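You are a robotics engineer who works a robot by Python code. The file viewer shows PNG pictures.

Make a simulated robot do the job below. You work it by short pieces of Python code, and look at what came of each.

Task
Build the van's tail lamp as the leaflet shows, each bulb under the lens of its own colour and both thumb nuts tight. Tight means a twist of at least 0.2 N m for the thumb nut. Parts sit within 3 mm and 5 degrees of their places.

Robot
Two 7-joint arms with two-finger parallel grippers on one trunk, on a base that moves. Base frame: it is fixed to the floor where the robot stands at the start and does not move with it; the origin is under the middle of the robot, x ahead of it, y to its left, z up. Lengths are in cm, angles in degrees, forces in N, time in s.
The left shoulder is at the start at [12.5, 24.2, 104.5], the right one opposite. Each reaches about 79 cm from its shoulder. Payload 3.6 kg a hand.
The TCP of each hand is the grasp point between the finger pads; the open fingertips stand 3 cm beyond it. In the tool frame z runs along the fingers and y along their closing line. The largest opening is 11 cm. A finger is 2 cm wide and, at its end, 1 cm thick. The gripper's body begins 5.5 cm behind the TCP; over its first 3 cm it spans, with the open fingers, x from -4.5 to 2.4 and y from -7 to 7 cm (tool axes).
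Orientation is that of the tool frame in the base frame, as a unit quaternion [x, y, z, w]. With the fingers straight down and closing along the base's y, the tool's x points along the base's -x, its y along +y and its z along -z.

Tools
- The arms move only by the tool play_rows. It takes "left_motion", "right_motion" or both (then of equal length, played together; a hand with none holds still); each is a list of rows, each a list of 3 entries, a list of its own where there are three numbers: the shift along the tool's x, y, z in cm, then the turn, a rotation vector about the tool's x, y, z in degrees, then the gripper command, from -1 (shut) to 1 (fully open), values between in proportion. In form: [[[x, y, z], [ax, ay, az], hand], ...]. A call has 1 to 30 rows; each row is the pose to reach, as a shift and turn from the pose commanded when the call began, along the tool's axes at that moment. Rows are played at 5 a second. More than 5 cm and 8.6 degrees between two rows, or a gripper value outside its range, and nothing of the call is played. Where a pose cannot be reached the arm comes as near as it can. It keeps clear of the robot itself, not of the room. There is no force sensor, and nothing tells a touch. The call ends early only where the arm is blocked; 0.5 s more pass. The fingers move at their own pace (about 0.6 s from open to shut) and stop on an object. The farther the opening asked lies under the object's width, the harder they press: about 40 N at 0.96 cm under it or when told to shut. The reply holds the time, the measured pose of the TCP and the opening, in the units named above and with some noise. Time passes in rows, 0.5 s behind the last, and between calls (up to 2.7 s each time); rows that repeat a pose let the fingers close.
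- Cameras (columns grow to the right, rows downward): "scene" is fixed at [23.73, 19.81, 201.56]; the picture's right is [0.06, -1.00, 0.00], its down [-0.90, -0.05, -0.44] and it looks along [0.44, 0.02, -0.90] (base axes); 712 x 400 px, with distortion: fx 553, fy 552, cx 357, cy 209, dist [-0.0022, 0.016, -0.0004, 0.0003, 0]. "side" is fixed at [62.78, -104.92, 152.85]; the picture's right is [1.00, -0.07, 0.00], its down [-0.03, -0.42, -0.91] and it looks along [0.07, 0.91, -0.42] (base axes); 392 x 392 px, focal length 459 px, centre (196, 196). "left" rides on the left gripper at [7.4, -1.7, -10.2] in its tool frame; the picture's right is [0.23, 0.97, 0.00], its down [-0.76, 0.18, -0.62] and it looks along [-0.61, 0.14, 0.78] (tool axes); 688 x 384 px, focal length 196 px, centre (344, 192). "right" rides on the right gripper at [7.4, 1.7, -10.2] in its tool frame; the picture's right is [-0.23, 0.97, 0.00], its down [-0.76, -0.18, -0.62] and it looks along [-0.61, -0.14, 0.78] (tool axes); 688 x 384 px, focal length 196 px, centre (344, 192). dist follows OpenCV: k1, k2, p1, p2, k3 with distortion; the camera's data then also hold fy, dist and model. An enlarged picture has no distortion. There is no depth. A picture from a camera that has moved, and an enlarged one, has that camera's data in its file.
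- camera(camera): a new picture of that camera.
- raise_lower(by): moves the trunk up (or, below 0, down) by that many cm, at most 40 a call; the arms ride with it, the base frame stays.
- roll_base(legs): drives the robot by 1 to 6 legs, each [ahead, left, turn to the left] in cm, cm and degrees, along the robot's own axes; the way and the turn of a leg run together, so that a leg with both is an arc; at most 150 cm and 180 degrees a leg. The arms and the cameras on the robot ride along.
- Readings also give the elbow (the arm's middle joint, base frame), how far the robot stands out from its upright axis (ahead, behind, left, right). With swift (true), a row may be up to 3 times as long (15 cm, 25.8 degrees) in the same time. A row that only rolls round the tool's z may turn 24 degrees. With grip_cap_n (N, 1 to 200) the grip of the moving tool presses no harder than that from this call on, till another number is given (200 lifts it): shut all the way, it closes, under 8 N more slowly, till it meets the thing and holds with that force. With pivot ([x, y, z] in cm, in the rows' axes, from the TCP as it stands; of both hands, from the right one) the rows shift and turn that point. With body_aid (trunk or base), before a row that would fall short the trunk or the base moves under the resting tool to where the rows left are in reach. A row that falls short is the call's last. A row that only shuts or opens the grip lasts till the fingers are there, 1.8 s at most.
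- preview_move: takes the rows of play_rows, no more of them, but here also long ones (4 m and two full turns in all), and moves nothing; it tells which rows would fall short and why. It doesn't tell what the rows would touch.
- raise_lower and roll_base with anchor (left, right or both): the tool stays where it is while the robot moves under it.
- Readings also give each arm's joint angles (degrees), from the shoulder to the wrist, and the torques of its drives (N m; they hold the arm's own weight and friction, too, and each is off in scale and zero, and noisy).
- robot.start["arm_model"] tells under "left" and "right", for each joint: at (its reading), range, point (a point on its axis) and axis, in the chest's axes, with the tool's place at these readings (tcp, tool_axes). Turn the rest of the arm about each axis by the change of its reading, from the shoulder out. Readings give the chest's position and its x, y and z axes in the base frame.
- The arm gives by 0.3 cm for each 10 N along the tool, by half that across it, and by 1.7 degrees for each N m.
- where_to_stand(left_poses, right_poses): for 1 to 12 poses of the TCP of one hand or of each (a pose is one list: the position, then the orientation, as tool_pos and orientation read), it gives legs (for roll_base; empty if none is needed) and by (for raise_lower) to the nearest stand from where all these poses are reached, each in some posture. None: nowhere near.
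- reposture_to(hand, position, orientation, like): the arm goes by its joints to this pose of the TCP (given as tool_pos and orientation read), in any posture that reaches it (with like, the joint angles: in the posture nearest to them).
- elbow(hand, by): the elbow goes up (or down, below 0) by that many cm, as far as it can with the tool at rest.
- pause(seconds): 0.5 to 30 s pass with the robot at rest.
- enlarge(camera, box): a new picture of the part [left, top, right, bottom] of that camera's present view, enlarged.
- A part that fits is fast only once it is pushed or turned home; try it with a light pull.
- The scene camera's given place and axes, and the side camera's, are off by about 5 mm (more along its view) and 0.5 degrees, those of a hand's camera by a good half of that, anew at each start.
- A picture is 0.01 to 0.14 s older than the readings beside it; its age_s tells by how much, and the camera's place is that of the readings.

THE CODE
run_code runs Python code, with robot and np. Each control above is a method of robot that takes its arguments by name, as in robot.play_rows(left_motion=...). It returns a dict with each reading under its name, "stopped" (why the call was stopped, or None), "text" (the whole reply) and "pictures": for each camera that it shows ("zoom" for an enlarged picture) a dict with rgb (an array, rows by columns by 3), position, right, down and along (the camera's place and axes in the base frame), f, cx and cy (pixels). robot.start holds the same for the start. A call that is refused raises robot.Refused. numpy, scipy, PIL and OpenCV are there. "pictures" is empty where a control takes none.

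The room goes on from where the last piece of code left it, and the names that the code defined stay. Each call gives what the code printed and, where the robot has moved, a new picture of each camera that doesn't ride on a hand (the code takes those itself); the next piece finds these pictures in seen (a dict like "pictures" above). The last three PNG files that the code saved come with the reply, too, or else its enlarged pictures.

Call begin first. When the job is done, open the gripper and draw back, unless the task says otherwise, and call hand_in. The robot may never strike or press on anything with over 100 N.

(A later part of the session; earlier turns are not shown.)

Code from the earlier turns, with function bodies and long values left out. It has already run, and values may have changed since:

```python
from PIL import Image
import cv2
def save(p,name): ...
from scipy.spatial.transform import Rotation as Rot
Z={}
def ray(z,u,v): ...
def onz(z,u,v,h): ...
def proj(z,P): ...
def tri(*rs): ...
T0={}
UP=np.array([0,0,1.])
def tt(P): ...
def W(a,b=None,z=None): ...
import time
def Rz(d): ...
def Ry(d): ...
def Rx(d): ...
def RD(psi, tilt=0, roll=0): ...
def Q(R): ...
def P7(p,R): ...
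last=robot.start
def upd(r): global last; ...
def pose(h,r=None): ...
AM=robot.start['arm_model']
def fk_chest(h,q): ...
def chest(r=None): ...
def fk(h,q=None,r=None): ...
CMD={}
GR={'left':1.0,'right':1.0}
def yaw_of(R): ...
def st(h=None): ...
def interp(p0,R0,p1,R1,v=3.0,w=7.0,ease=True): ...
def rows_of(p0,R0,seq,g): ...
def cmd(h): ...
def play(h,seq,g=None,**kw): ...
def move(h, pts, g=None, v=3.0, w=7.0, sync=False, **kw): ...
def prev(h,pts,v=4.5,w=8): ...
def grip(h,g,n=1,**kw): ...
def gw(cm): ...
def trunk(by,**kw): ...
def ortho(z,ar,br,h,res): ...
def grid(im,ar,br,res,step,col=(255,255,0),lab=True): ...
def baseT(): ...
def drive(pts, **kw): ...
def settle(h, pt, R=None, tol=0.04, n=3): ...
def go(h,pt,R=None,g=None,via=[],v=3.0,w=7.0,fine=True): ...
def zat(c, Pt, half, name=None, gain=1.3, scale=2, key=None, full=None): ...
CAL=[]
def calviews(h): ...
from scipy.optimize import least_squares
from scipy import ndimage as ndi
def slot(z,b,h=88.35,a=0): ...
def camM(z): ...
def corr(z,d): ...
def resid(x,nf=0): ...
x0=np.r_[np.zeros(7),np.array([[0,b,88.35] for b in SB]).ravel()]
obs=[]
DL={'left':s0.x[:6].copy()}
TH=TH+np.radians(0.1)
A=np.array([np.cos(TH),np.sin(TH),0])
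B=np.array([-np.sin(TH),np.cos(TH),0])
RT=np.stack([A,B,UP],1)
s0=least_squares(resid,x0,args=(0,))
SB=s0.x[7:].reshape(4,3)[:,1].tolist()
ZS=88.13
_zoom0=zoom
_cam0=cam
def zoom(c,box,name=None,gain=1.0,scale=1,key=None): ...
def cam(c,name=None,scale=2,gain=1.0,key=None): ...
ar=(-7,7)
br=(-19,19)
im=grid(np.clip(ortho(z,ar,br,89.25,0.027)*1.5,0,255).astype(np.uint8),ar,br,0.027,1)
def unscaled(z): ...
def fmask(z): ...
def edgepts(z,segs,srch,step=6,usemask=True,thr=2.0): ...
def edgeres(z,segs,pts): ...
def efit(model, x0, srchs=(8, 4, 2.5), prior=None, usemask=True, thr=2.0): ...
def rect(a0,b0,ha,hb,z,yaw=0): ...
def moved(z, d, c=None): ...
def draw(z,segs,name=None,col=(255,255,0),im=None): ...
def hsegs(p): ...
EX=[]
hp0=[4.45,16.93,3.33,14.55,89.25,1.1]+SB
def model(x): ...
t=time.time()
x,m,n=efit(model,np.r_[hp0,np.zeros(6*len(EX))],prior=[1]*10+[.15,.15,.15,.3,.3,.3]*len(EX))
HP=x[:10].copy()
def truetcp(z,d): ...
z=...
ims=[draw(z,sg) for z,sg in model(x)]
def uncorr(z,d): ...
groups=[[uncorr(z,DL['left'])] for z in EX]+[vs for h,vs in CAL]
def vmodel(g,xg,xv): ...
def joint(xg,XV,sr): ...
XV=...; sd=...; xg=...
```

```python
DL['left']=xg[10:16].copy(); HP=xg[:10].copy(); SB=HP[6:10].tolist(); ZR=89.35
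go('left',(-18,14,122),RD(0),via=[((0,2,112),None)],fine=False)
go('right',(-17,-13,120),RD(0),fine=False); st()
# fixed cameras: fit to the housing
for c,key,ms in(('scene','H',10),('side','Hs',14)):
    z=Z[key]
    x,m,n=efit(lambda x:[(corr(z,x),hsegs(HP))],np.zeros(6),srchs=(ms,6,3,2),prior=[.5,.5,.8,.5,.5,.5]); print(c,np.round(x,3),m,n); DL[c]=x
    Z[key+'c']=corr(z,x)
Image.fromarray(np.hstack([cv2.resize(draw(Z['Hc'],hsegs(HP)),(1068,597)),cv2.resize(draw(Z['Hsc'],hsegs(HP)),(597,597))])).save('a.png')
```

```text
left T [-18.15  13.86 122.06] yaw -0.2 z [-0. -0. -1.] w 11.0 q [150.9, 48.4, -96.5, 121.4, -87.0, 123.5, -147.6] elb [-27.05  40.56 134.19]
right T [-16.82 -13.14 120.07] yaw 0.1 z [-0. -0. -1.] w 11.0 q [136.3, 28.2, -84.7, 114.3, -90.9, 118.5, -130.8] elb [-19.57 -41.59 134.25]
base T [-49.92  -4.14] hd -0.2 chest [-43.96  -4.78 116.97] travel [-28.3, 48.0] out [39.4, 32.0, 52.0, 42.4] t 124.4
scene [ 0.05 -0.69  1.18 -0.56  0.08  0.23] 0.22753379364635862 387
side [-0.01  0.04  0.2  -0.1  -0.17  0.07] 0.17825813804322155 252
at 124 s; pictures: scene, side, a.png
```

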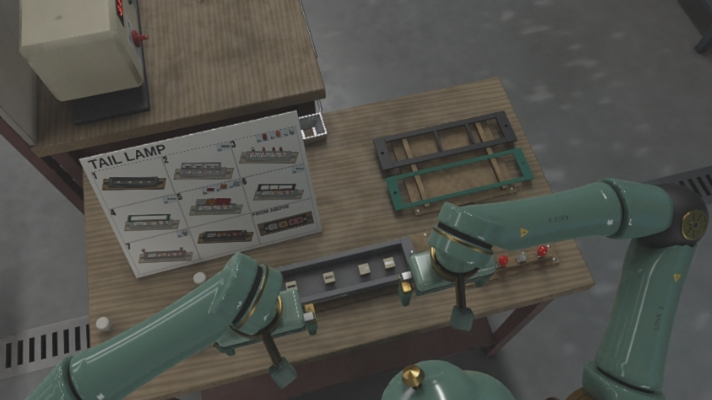

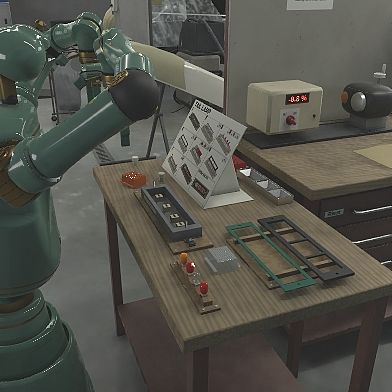

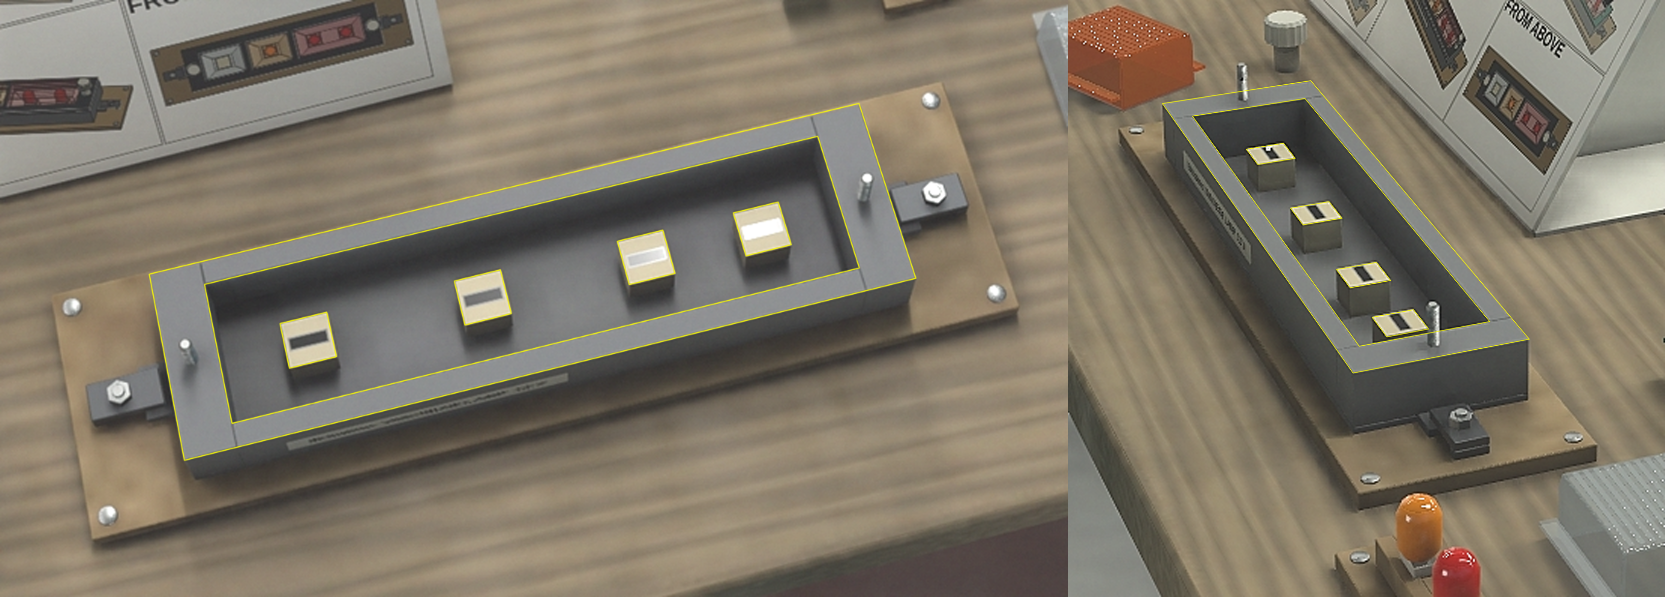

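```python
for k in list(Z):
    if k in('G','B','N','R','L','X'): Z[k+'c']=corr(Z[k],DL['scene'])
    if k in('Gs','Rs','As','Xs'): Z[k+'c']=corr(Z[k],DL['side'])
drive([(-54,-93,0),(-20,-93,90)]); drive([(20,-93,90)]); st()
cam('left','a.png'); cam('right','b.png')
```

```text
base [-20.1 -93.5  89.4]
base [ 20.  -92.8  90. ]
left T [  1.24 -61.12 122.1 ] yaw 90.2 z [ 0. -0. -1.] w 11.0 q [150.8, 48.4, -96.5, 121.4, -87.0, 123.4, -147.5] elb [-25.53 -70.4  134.  ]
right T [ 28.1  -59.73 119.99] yaw 90.3 z [ 0.  0. -1.] w 11.0 q [136.3, 28.3, -84.7, 114.3, -90.9, 118.5, -130.8] elb [ 56.5  -62.32 134.18]
base T [ 19.96 -92.77] hd 90.0 chest [ 20.08 -86.98 116.87] travel [-28.2, 48.1] out [39.4, 32.4, 52.0, 42.4] t 140.8
at 141 s; pictures: scene, side, a.png, b.png
```

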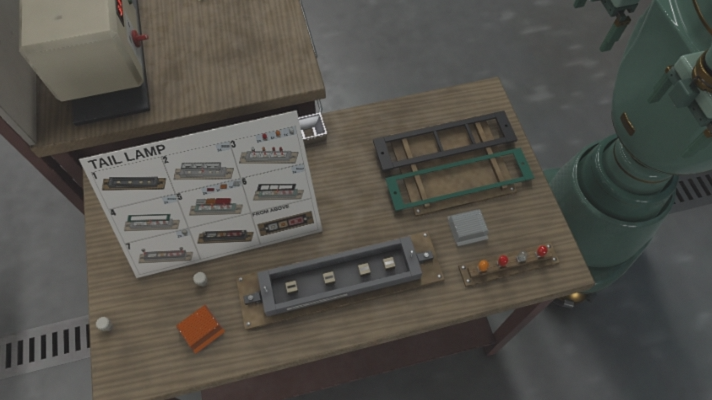

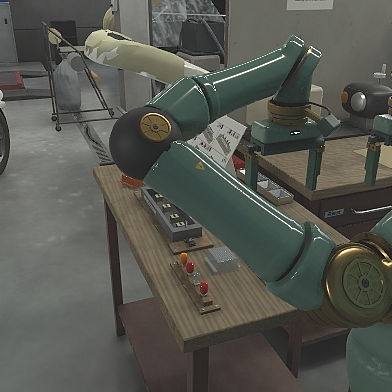

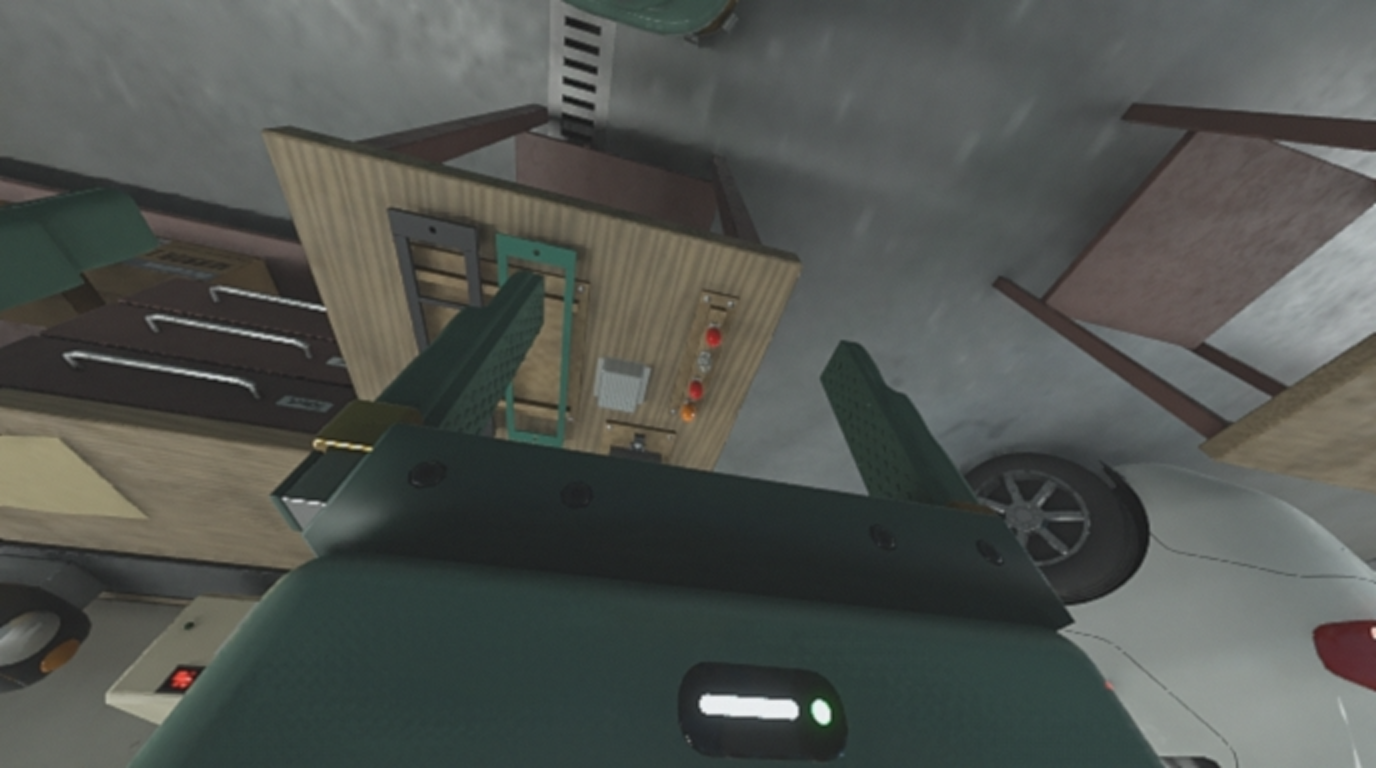

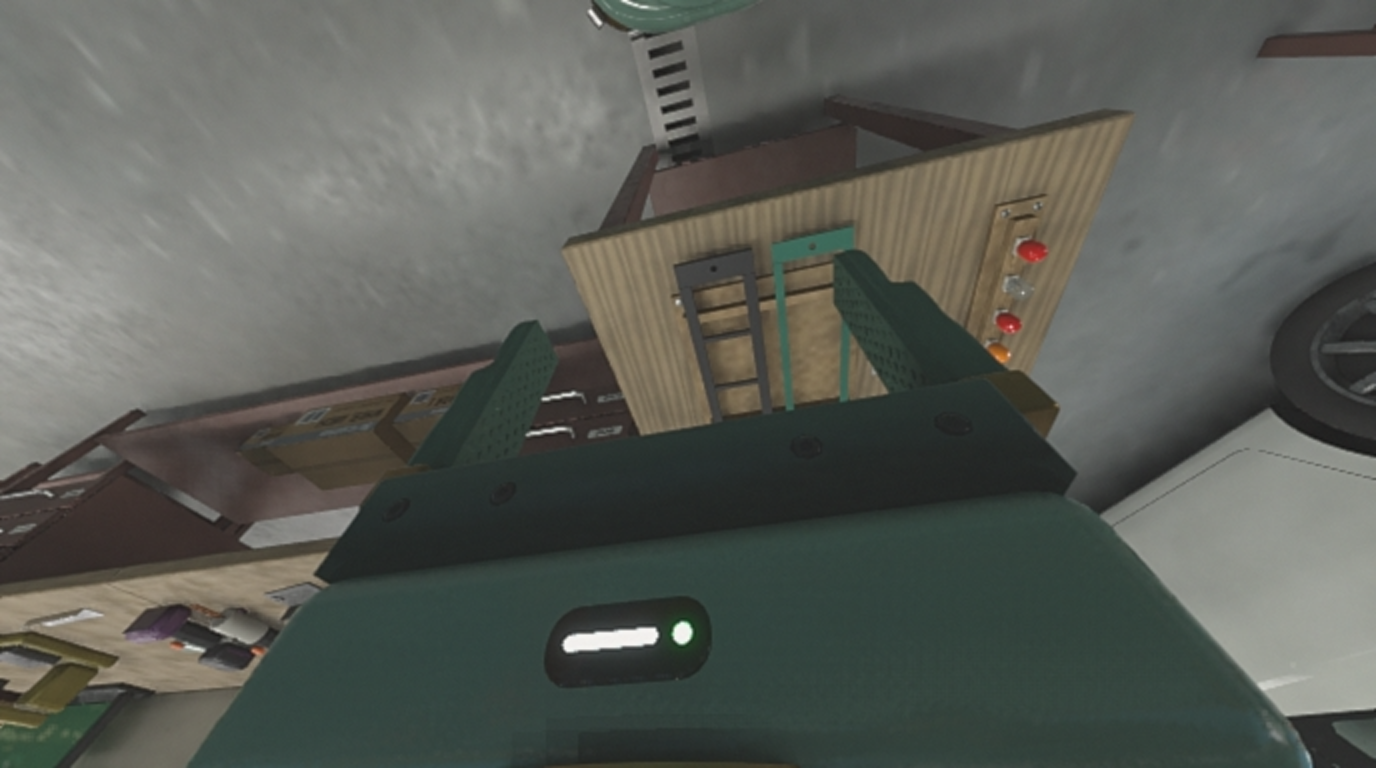

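```python
print([tt(onz(Z['a.png'],*p,0)) for p in [(1128,112),(998,285)]])
drive([(79,-93,90),(79,-44,90)]); st()
cam('left','a.png'); cam('right','b.png')
```

```text
[array([-116.83,  -89.  ,    0.  ]), array([-118.39,  -36.92,    0.  ])]
base [ 79.9 -44.3  90.1]
left T [ 61.06 -12.53 122.06] yaw 90.3 z [ 0. -0. -1.] w 11.0 q [150.8, 48.4, -96.5, 121.4, -87.0, 123.4, -147.5] elb [ 34.21 -21.66 134.2 ]
right T [ 87.93 -11.21 119.98] yaw 90.3 z [ 0. -0. -1.] w 11.0 q [136.3, 28.3, -84.7, 114.3, -90.9, 118.5, -130.8] elb [116.25 -13.5  134.18]
base T [ 79.92 -44.25] hd 90.1 chest [ 79.88 -38.47 116.94] travel [-28.2, 48.1] out [39.5, 32.4, 52.1, 42.4] t 150.2
at 150 s; pictures: scene, side, a.png, b.png
```

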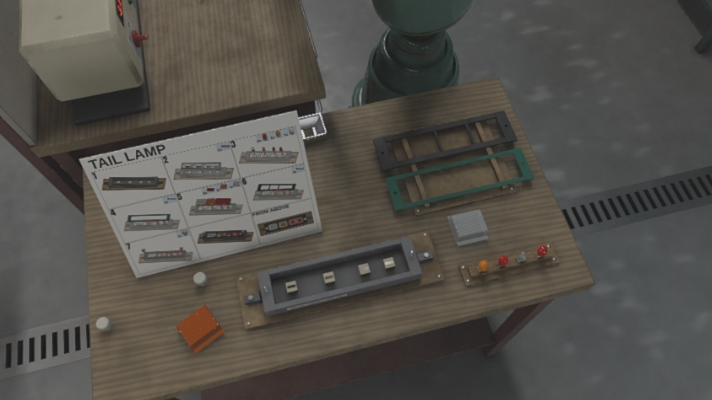

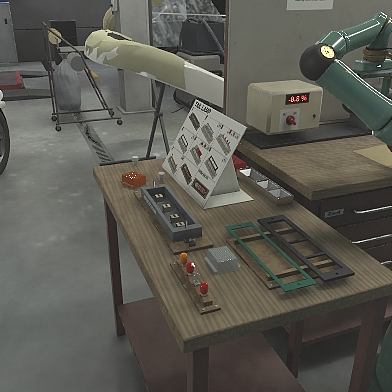

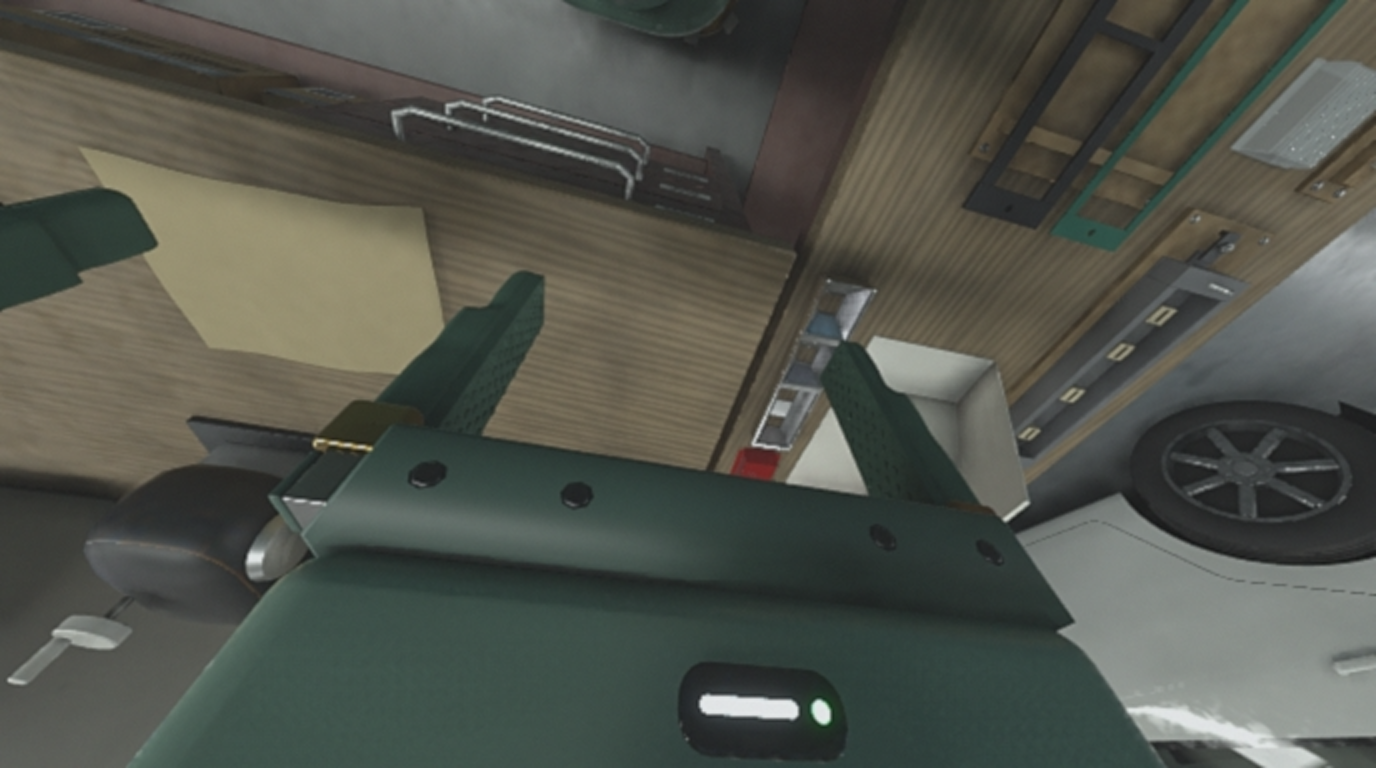

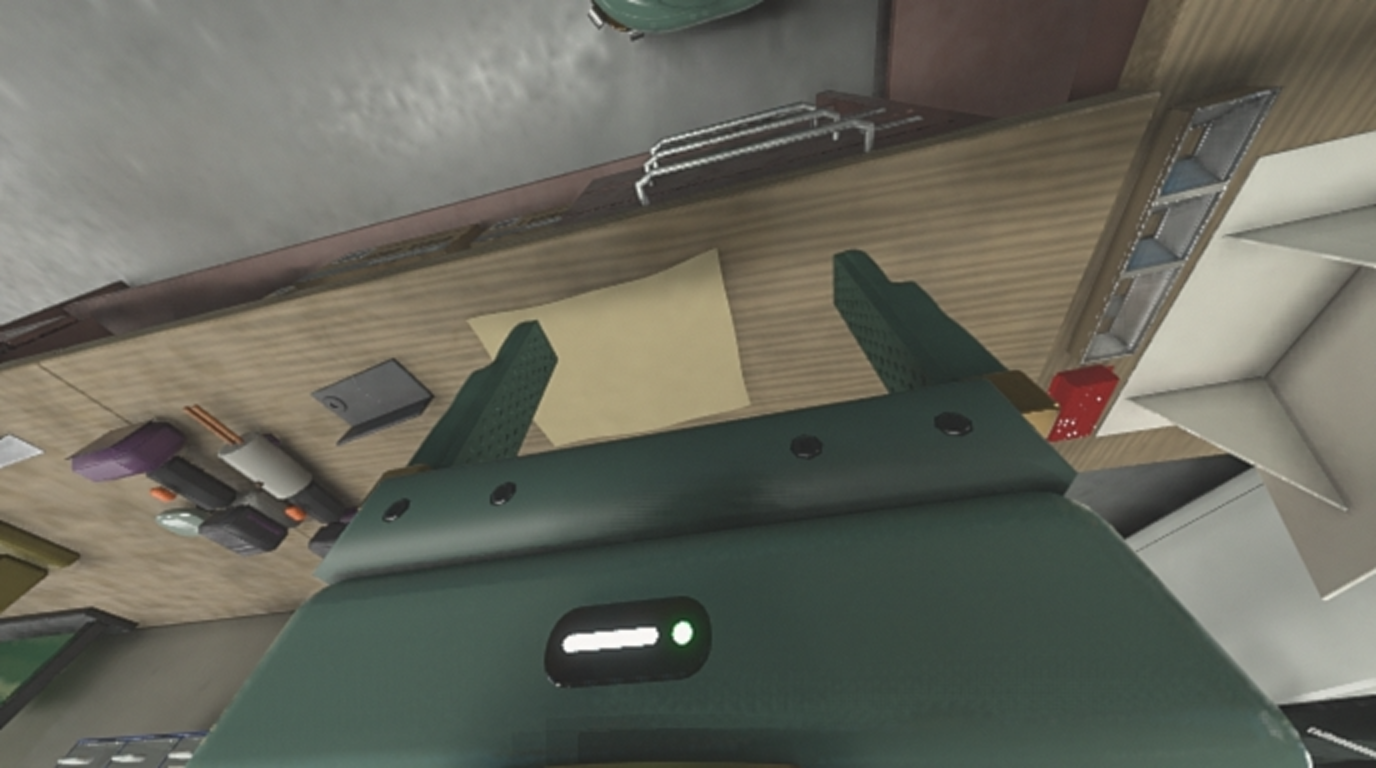

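```python
def segdist(p,q,pts):
    d=q-p; s=np.clip((pts-p)@d/(d@d),0,1); return np.linalg.norm(pts-(p+s[:,None]*d),axis=1).min()
u,v=np.meshgrid(np.linspace(0,1,30),np.linspace(0,1,45))
_bl,_br,_tl,_tr=[tt(T0[k])-[0,0,.2] for k in('lf_bl','lf_br','lf_tl','lf_tr')]
LEAF=((1-u)[...,None]*((1-v)[...,None]*_br+v[...,None]*_bl)+u[...,None]*((1-v)[...,None]*_tr+v[...,None]*_tl)).reshape(-1,3)
def clear(h):
    p,R,pts=fk(h); pts=tt(pts); p=tt(p)
    d=[segdist(pts[1],pts[3],LEAF),segdist(pts[3],pts[5],LEAF),segdist(pts[5],p,LEAF)]
    print(h,'axis-to-leaflet: upper %.1f fore %.1f hand %.1f'%tuple(d),'wrist',pts[5],'shoulder',pts[1]); return d
drive([(75.5,-40,90),(75.5,-40,65)]); st()
R=RD(90); prev('left',[((45,0,120),R),((40,8,112),R),((40,8,103),R)])
go('left',(40,8,112),R,via=[((45,0,120),R)]); st('left'); clear('left')
cam('left','a.png')
```

```text
base [ 75.4 -39.9  64.5]
left T [ 72.13  -3.32 122.1 ] yaw 64.7 z [ 0.  0. -1.] w 11.0 q [150.8, 48.3, -96.5, 121.4, -87.0, 123.5, -147.5] elb [ 44.05  -0.12 134.56]
right T [ 97.28 -13.65 119.99] yaw 64.9 z [ 0.  0. -1.] w 11.0 q [136.3, 28.3, -84.7, 114.4, -90.9, 118.5, -130.8] elb [121.9  -28.1  134.06]
base T [ 75.43 -39.87] hd 64.5 chest [ 78.17 -34.85 116.95] travel [-28.2, 48.1] out [39.4, 30.6, 51.9, 42.5] t 152.6
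left hand would fall short: row 1, 2, 3 (row 1: joint 1, 7 at its end (1 is at the shoulder); short by 12.2 cm and 11.0 degrees; another posture of the arm reaches the last pose; with body_aid the robot looks for a place from which the rows are in reach)
left T [ 56.82  -1.26 120.47] yaw 79.2 z [ 0.  0. -1.] w 11.0 q [166.8, 77.5, -109.0, 128.9, -114.8, 157.0, -173.5] elb [ 32.16  -5.77 125.26]
left axis-to-leaflet: upper 16.2 fore 16.2 hand 30.6 wrist [ 56.85  -1.33 139.52] shoulder [ 57.14 -22.63 116.69]
at 157 s; pictures: scene, side, a.png
```

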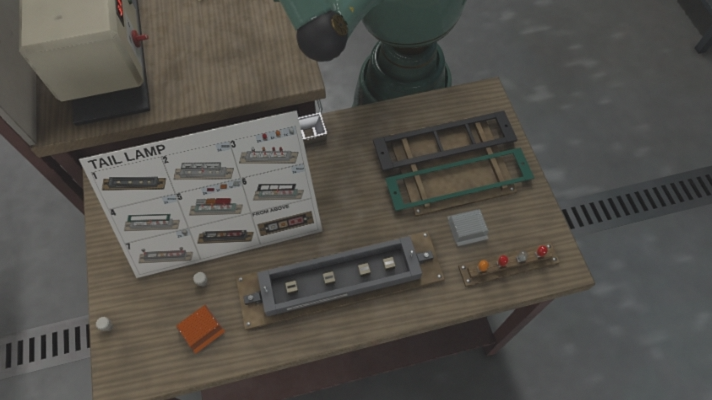

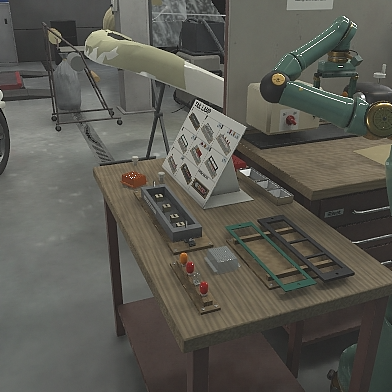

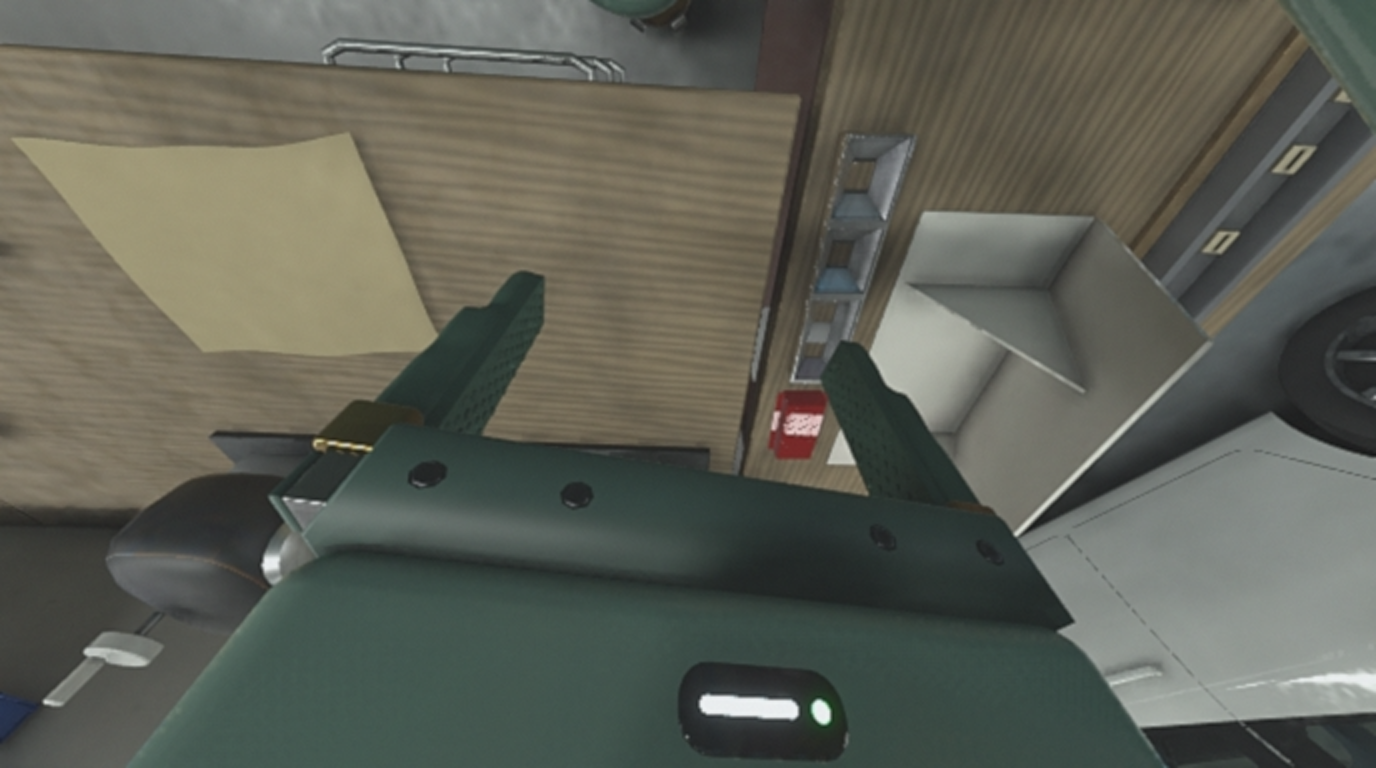

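```python
print(last['text'])
class Short(Exception): pass
def play(h,seq,g=None,check=True,**kw):
    g=GR[h] if g is None else g
    gs=list(g) if hasattr(g,'__len__') else [g]*len(seq)
    for i in range(0,len(seq),30):
        p0,R0=cmd(h); s=seq[i:i+30]; rows=rows_of(p0,R0,s,gs[i:i+30])
        if check:
            pv=robot.preview_move(**{h+'_motion':rows},**{k:v for k,v in kw.items() if k=='pivot'})
            if 'every row is in reach' not in pv['text']: raise Short(pv['text'])
        r=upd(robot.play_rows(**{h+'_motion':rows},**kw)); GR[h]=gs[i:i+30][-1]
        head=r['text'].split('clock')[0].strip()
        if r['stopped'] or 'short' in head:
            print('STOPPED',r['stopped'],head); CMD.pop(h,None); return False
        CMD[h]=s[-1]
    return True
CMD.clear()
def ik(h,p,R,q0,r=None,wq=1e-3):
    lo,hi=np.array(AM[h]['range']).T
    def f(q):
        pp,RR,_=fk(h,q,r); return np.r_[pp-p,Rot.from_matrix(RR@R.T).as_rotvec()*30,(q-q0)*wq]
    s=least_squares(f,np.clip(q0,lo+.1,hi-.1),bounds=(lo,hi)); return s.x,np.linalg.norm(s.fun[:6])
R=RD(90)
prev('left',[((57,3,112),RD(80)),((50,8,104),R),((40,10,104),R),((40,10,96),R),((39.3,9.5,89),R)])
prev('left',[((57,3,112),RD(80)),((50,8,104),R),((40,10,104),R),((39.5,33,100),R),((39.5,33,89),R)])
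```

```text
clock: 156.5
left_tool_pos: [117.94, 41.33, 120.47]
left_orientation: [0.747, -0.665, 0.0, 0.0]
left_gripper_width: 11.0
left_joint angles: [166.8, 77.5, -109.0, 128.9, -114.8, 157.0, -173.5]
left_joint torques: [3.71, -12.09, 2.88, -4.92, 0.0, -0.01, -0.01]
left_elbow: [95.76, 29.66, 125.26]
left hand out of reach, approached as far as the arm can: row 1 (row 1: joint 1, 7 at its end (1 is at the shoulder); short by 2.8 cm and 1.0 degrees)
right_tool_pos: [160.02, 41.49, 120.04]
right_orientation: [-0.658, 0.753, -0.001, 0.0]
right_gripper_width: 11.0
right_joint angles: [136.2, 28.3, -84.8, 114.4, -90.9, 118.4, -130.7]
right_joint torques: [10.37, 0.56, 5.08, -3.3, 0.06, 0.07, 0.03]
right_elbow: [187.8, 35.29, 134.21]
left joints allow a turn about the tool's z of: [0.0, -350.0]
trunk travel left (down, up): [-28.2, 48.1]
robot x, y, heading: [147.24, 10.06, 81.8]
stands out: [39.4, 30.6, 60.9, 42.4]
chest position: [148.28, 15.7, 117.0]
chest axes: [[0.141, 0.9764, -0.1635], [-0.9897, 0.1429, -0.0001], [0.0232, 0.1618, 0.9865]]
left hand would fall short: row 3, 4 (row 3: joint 7 at its end (1 is at the shoulder); short by 2.5 cm and 0.0 degrees; another posture of the arm reaches the last pose; with body_aid the robot looks for a place from which the rows are in reach)
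left hand would fall short: row 3, 4, 5 (row 3: joint 7 at its end (1 is at the shoulder); short by 2.5 cm and 0.0 degrees; another posture of the arm reaches the last pose; with body_aid the robot looks for a place from which the rows are in reach)
at 157 s; pictures: scene, side
```

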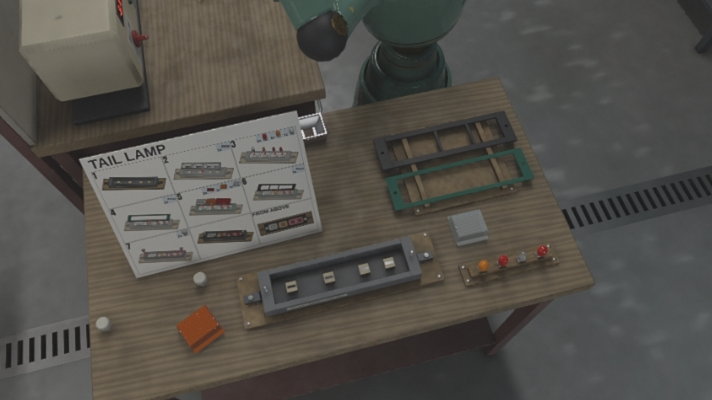

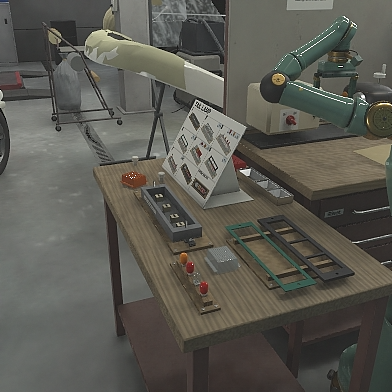

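```python
def play(h,seq,g=None,check=True,**kw):
    g=GR[h] if g is None else g
    gs=list(g) if hasattr(g,'__len__') else [g]*len(seq)
    for i in range(0,len(seq),30):
        p0,R0=cmd(h); s=seq[i:i+30]; rows=rows_of(p0,R0,s,gs[i:i+30])
        if check:
            pv=robot.preview_move(**{h+'_motion':rows},**{k:v for k,v in kw.items() if k=='pivot'})
            if 'every row is in reach' not in pv['text']: raise Short(pv['text'])
        r=upd(robot.play_rows(**{h+'_motion':rows},**kw)); GR[h]=gs[i:i+30][-1]
        odd=[l for l in r['text'].split('\n') if 'short' in l or 'blocked' in l or 'out of reach' in l]
        if r['stopped'] or odd:
            print('STOPPED',r['stopped'],odd); CMD.pop(h,None); return False
        CMD[h]=s[-1]
    return True
go('left',(57,3,112),RD(120),fine=False)
go('left',(52,6,108),RD(270),via=[(None,RD(200))],fine=False); st('left'); clear('left')
```

```text
left T [ 52.03   5.99 108.02] yaw -89.6 z [ 0. -0. -1.] w 11.0 q [132.0, 93.9, -98.5, 129.6, -130.8, 141.6, 9.1] elb [ 29.17  -8.39 116.89]
left axis-to-leaflet: upper 11.5 fore 11.4 hand 24.4 wrist [ 52.17   6.05 127.13] shoulder [ 57.15 -22.62 116.69]
at 163 s; pictures: scene, side
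```

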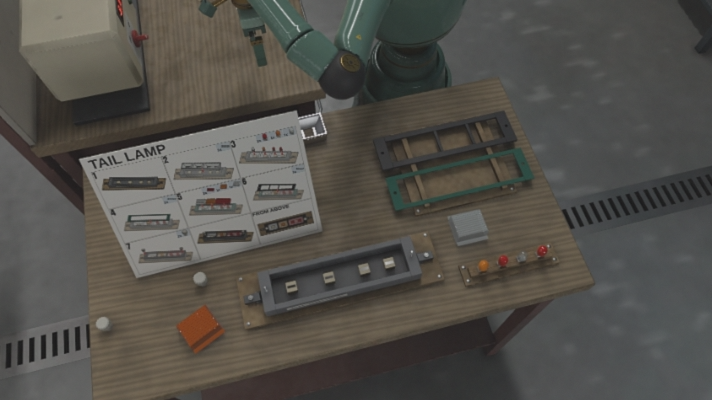

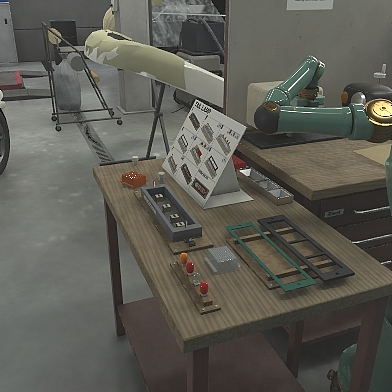

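```python
def elb(h,by):
    r=upd(robot.elbow(hand=h,by=float(by))); CMD.pop(h,None)
    print([l for l in r['text'].split('\n') if 'elbow' in l.lower() or 'far' in l][:3],r['stopped'])
elb('left',18); st('left'); clear('left')
R=RD(270)
prev('left',[((42,10,106),R),((40,10,96),R),((39.3,9.5,89),R)])
prev('left',[((42,10,106),R),((39.5,33,100),R),((39.5,33,89),R)])
```

```text
['left_elbow: [98.6, 21.72, 134.35]', 'right_elbow: [187.53, 34.99, 134.03]'] None
left T [ 51.99   6.   107.97] yaw -89.7 z [ 0. -0. -1.] w 11.0 q [27.9, 126.4, -17.4, 129.7, -84.7, 85.9, 24.2] elb [ 32.5  -14.19 134.35]
left axis-to-leaflet: upper 28.1 fore 25.0 hand 24.3 wrist [ 52.05   5.92 127.09] shoulder [ 57.09 -22.68 116.62]
every row is in reach
every row is in reach
at 166 s; pictures: scene, side
```

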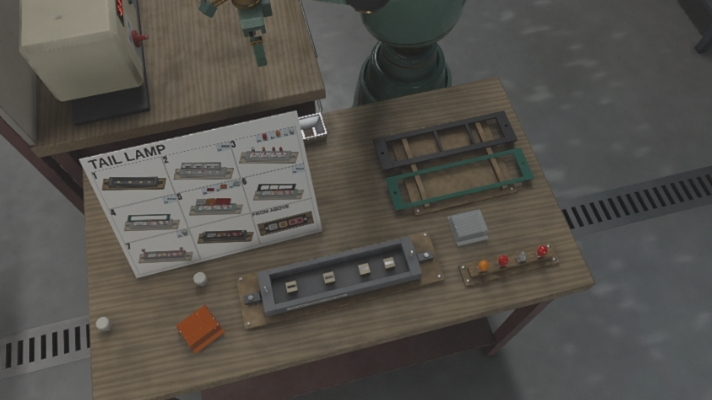

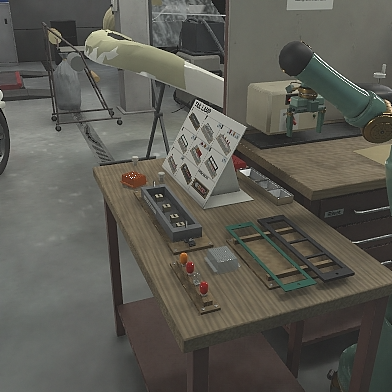

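```python
go('left',(43,8,104),R); st('left'); clear('left')
cam('left','a.png',gain=1.2)
z=zat('left',(39.3,9.3,87.8),190,'b.png',key='r1')
```

```text
left T [ 42.95   8.02 103.9 ] yaw -90.2 z [-0.  0. -1.] w 11.0 q [35.7, 126.9, -40.1, 121.9, -87.5, 79.3, 8.9] elb [ 31.17 -16.48 133.35]
left axis-to-leaflet: upper 28.1 fore 18.8 hand 15.3 wrist [ 43.     7.96 123.02] shoulder [ 57.1  -22.66 116.64]
at 169 s; pictures: scene, side, a.png, b.png
```

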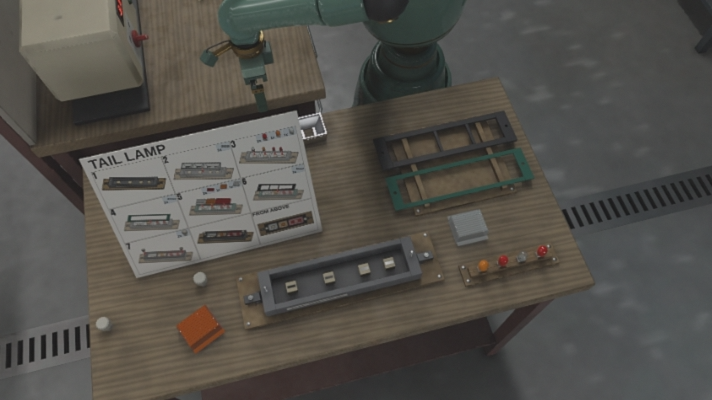

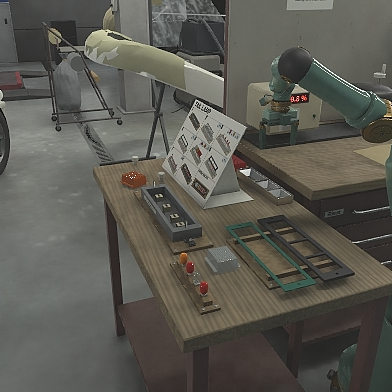

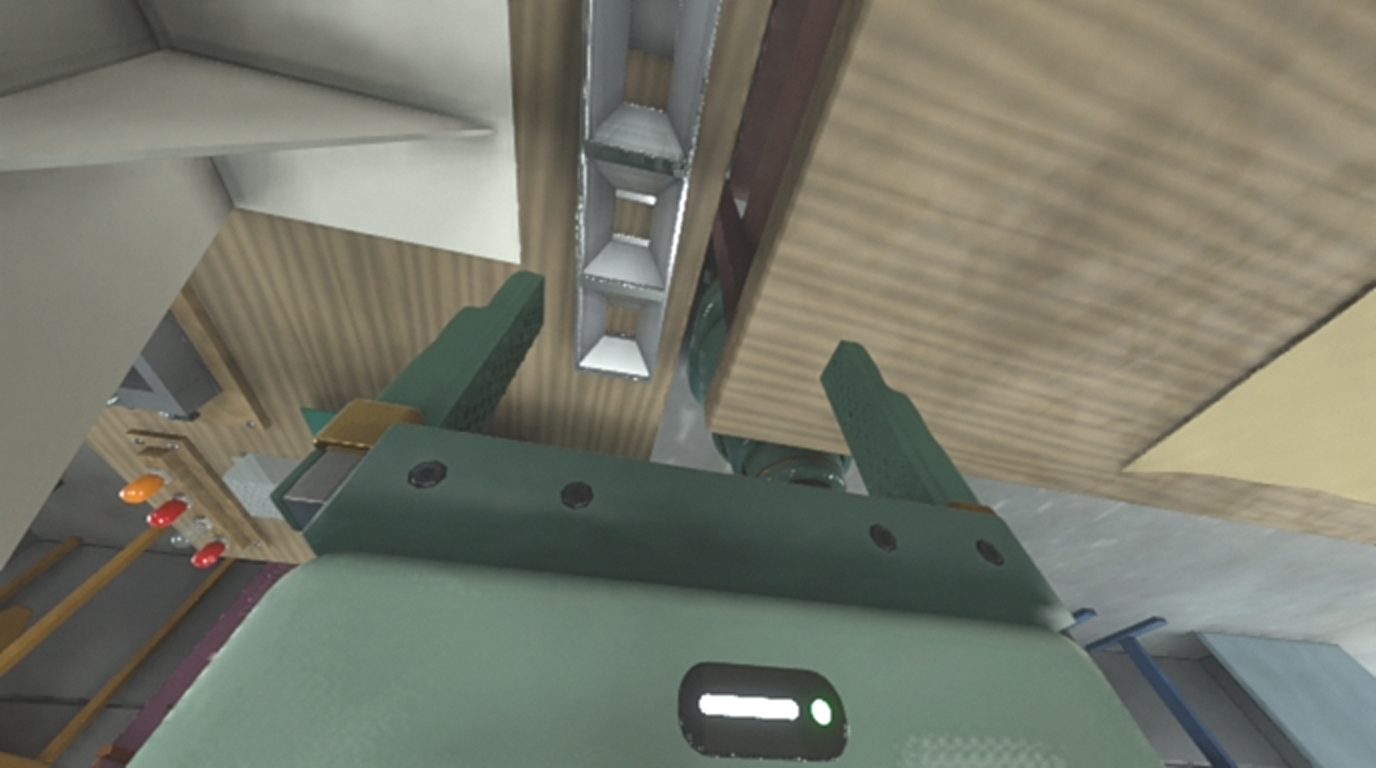

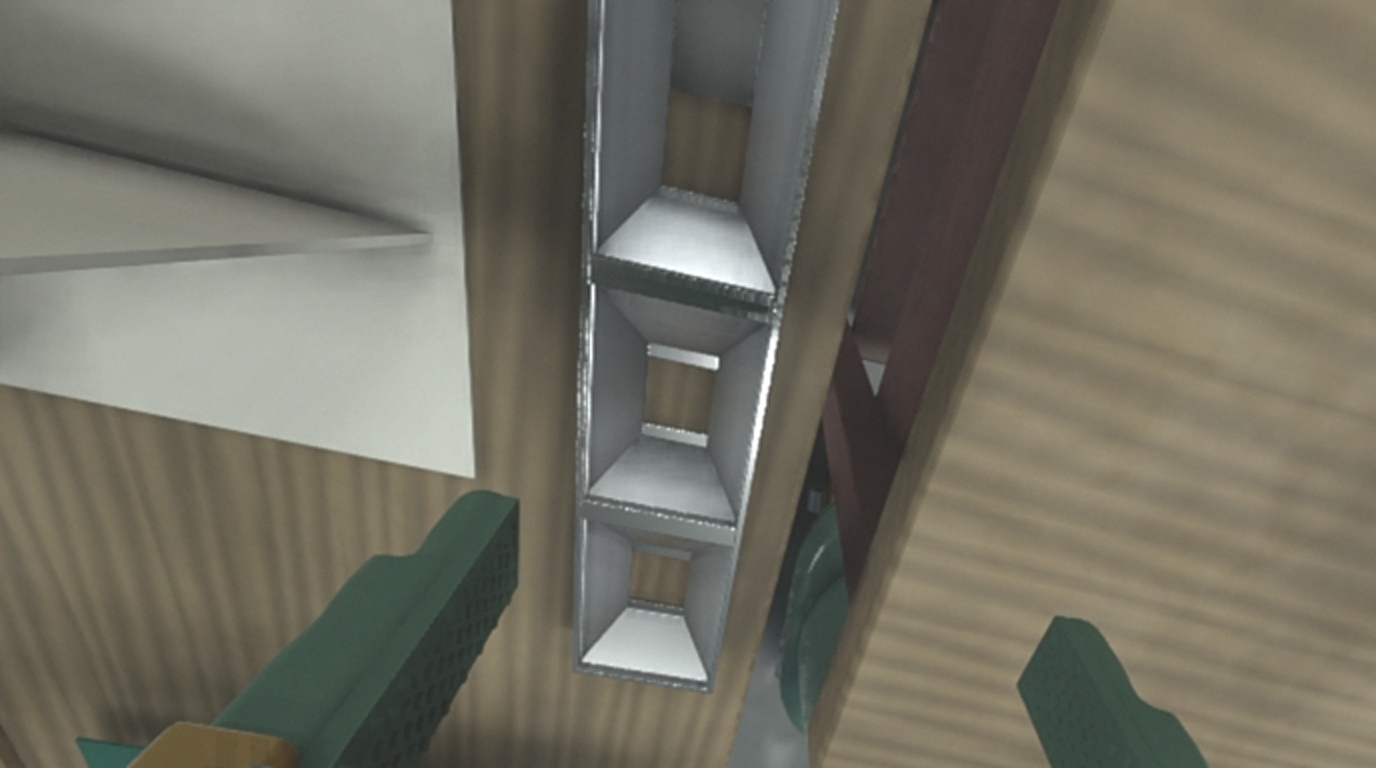

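```python
def oview(z,ar,br,h,res,step=1,gain=1.4):
    return grid(np.clip(ortho(z,ar,br,h,res)*float(gain),0,255).astype(np.uint8),ar,br,res,step)
def put(ims,name,axis=0):
    if axis==0:
        w=max(i.shape[1] for i in ims); ims=[np.pad(i,((0,4),(0,w-i.shape[1]),(0,0))) for i in ims]
    else:
        w=max(i.shape[0] for i in ims); ims=[np.pad(i,((0,w-i.shape[0]),(0,4),(0,0))) for i in ims]
    Image.fromarray(np.concatenate(ims,axis)).save(name)
go('left',(41,19,103),R); st('left'); clear('left')
z2=zat('left',(39.3,15,87.8),170,'a.png',key='r2')
go('left',(40.5,34,102),R); st('left'); clear('left')
z3=zat('left',(39.3,30,87.8),150,'b.png',key='r3')
put([oview(Z['r1'],(34,45),(-7,42),87.75,0.035),oview(z2,(34,45),(-7,42),87.75,0.035),oview(z3,(34,45),(-7,42),87.75,0.035)],'c.png')
```

```text
left T [ 41.1   19.03 103.01] yaw -90.0 z [-0.   -0.01 -1.  ] w 11.0 q [9.1, 115.1, -15.8, 94.8, -90.8, 87.7, -2.5] elb [ 32.77  -7.87 128.9 ]
left axis-to-leaflet: upper 20.8 fore 16.9 hand 13.6 wrist [ 41.15  19.03 122.06] shoulder [ 57.1  -22.65 116.64]
left T [ 40.68  33.9  101.87] yaw -90.2 z [-0.01  0.   -1.  ] w 11.0 q [-53.1, 130.2, 20.0, 35.8, -69.3, 95.5, -33.2] elb [ 44.75   5.37 123.56]
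left axis-to-leaflet: upper 21.2 fore 16.7 hand 13.5 wrist [ 40.73  33.77 120.99] shoulder [ 57.1  -22.65 116.64]
at 176 s; pictures: scene, side, a.png, b.png, c.png
```

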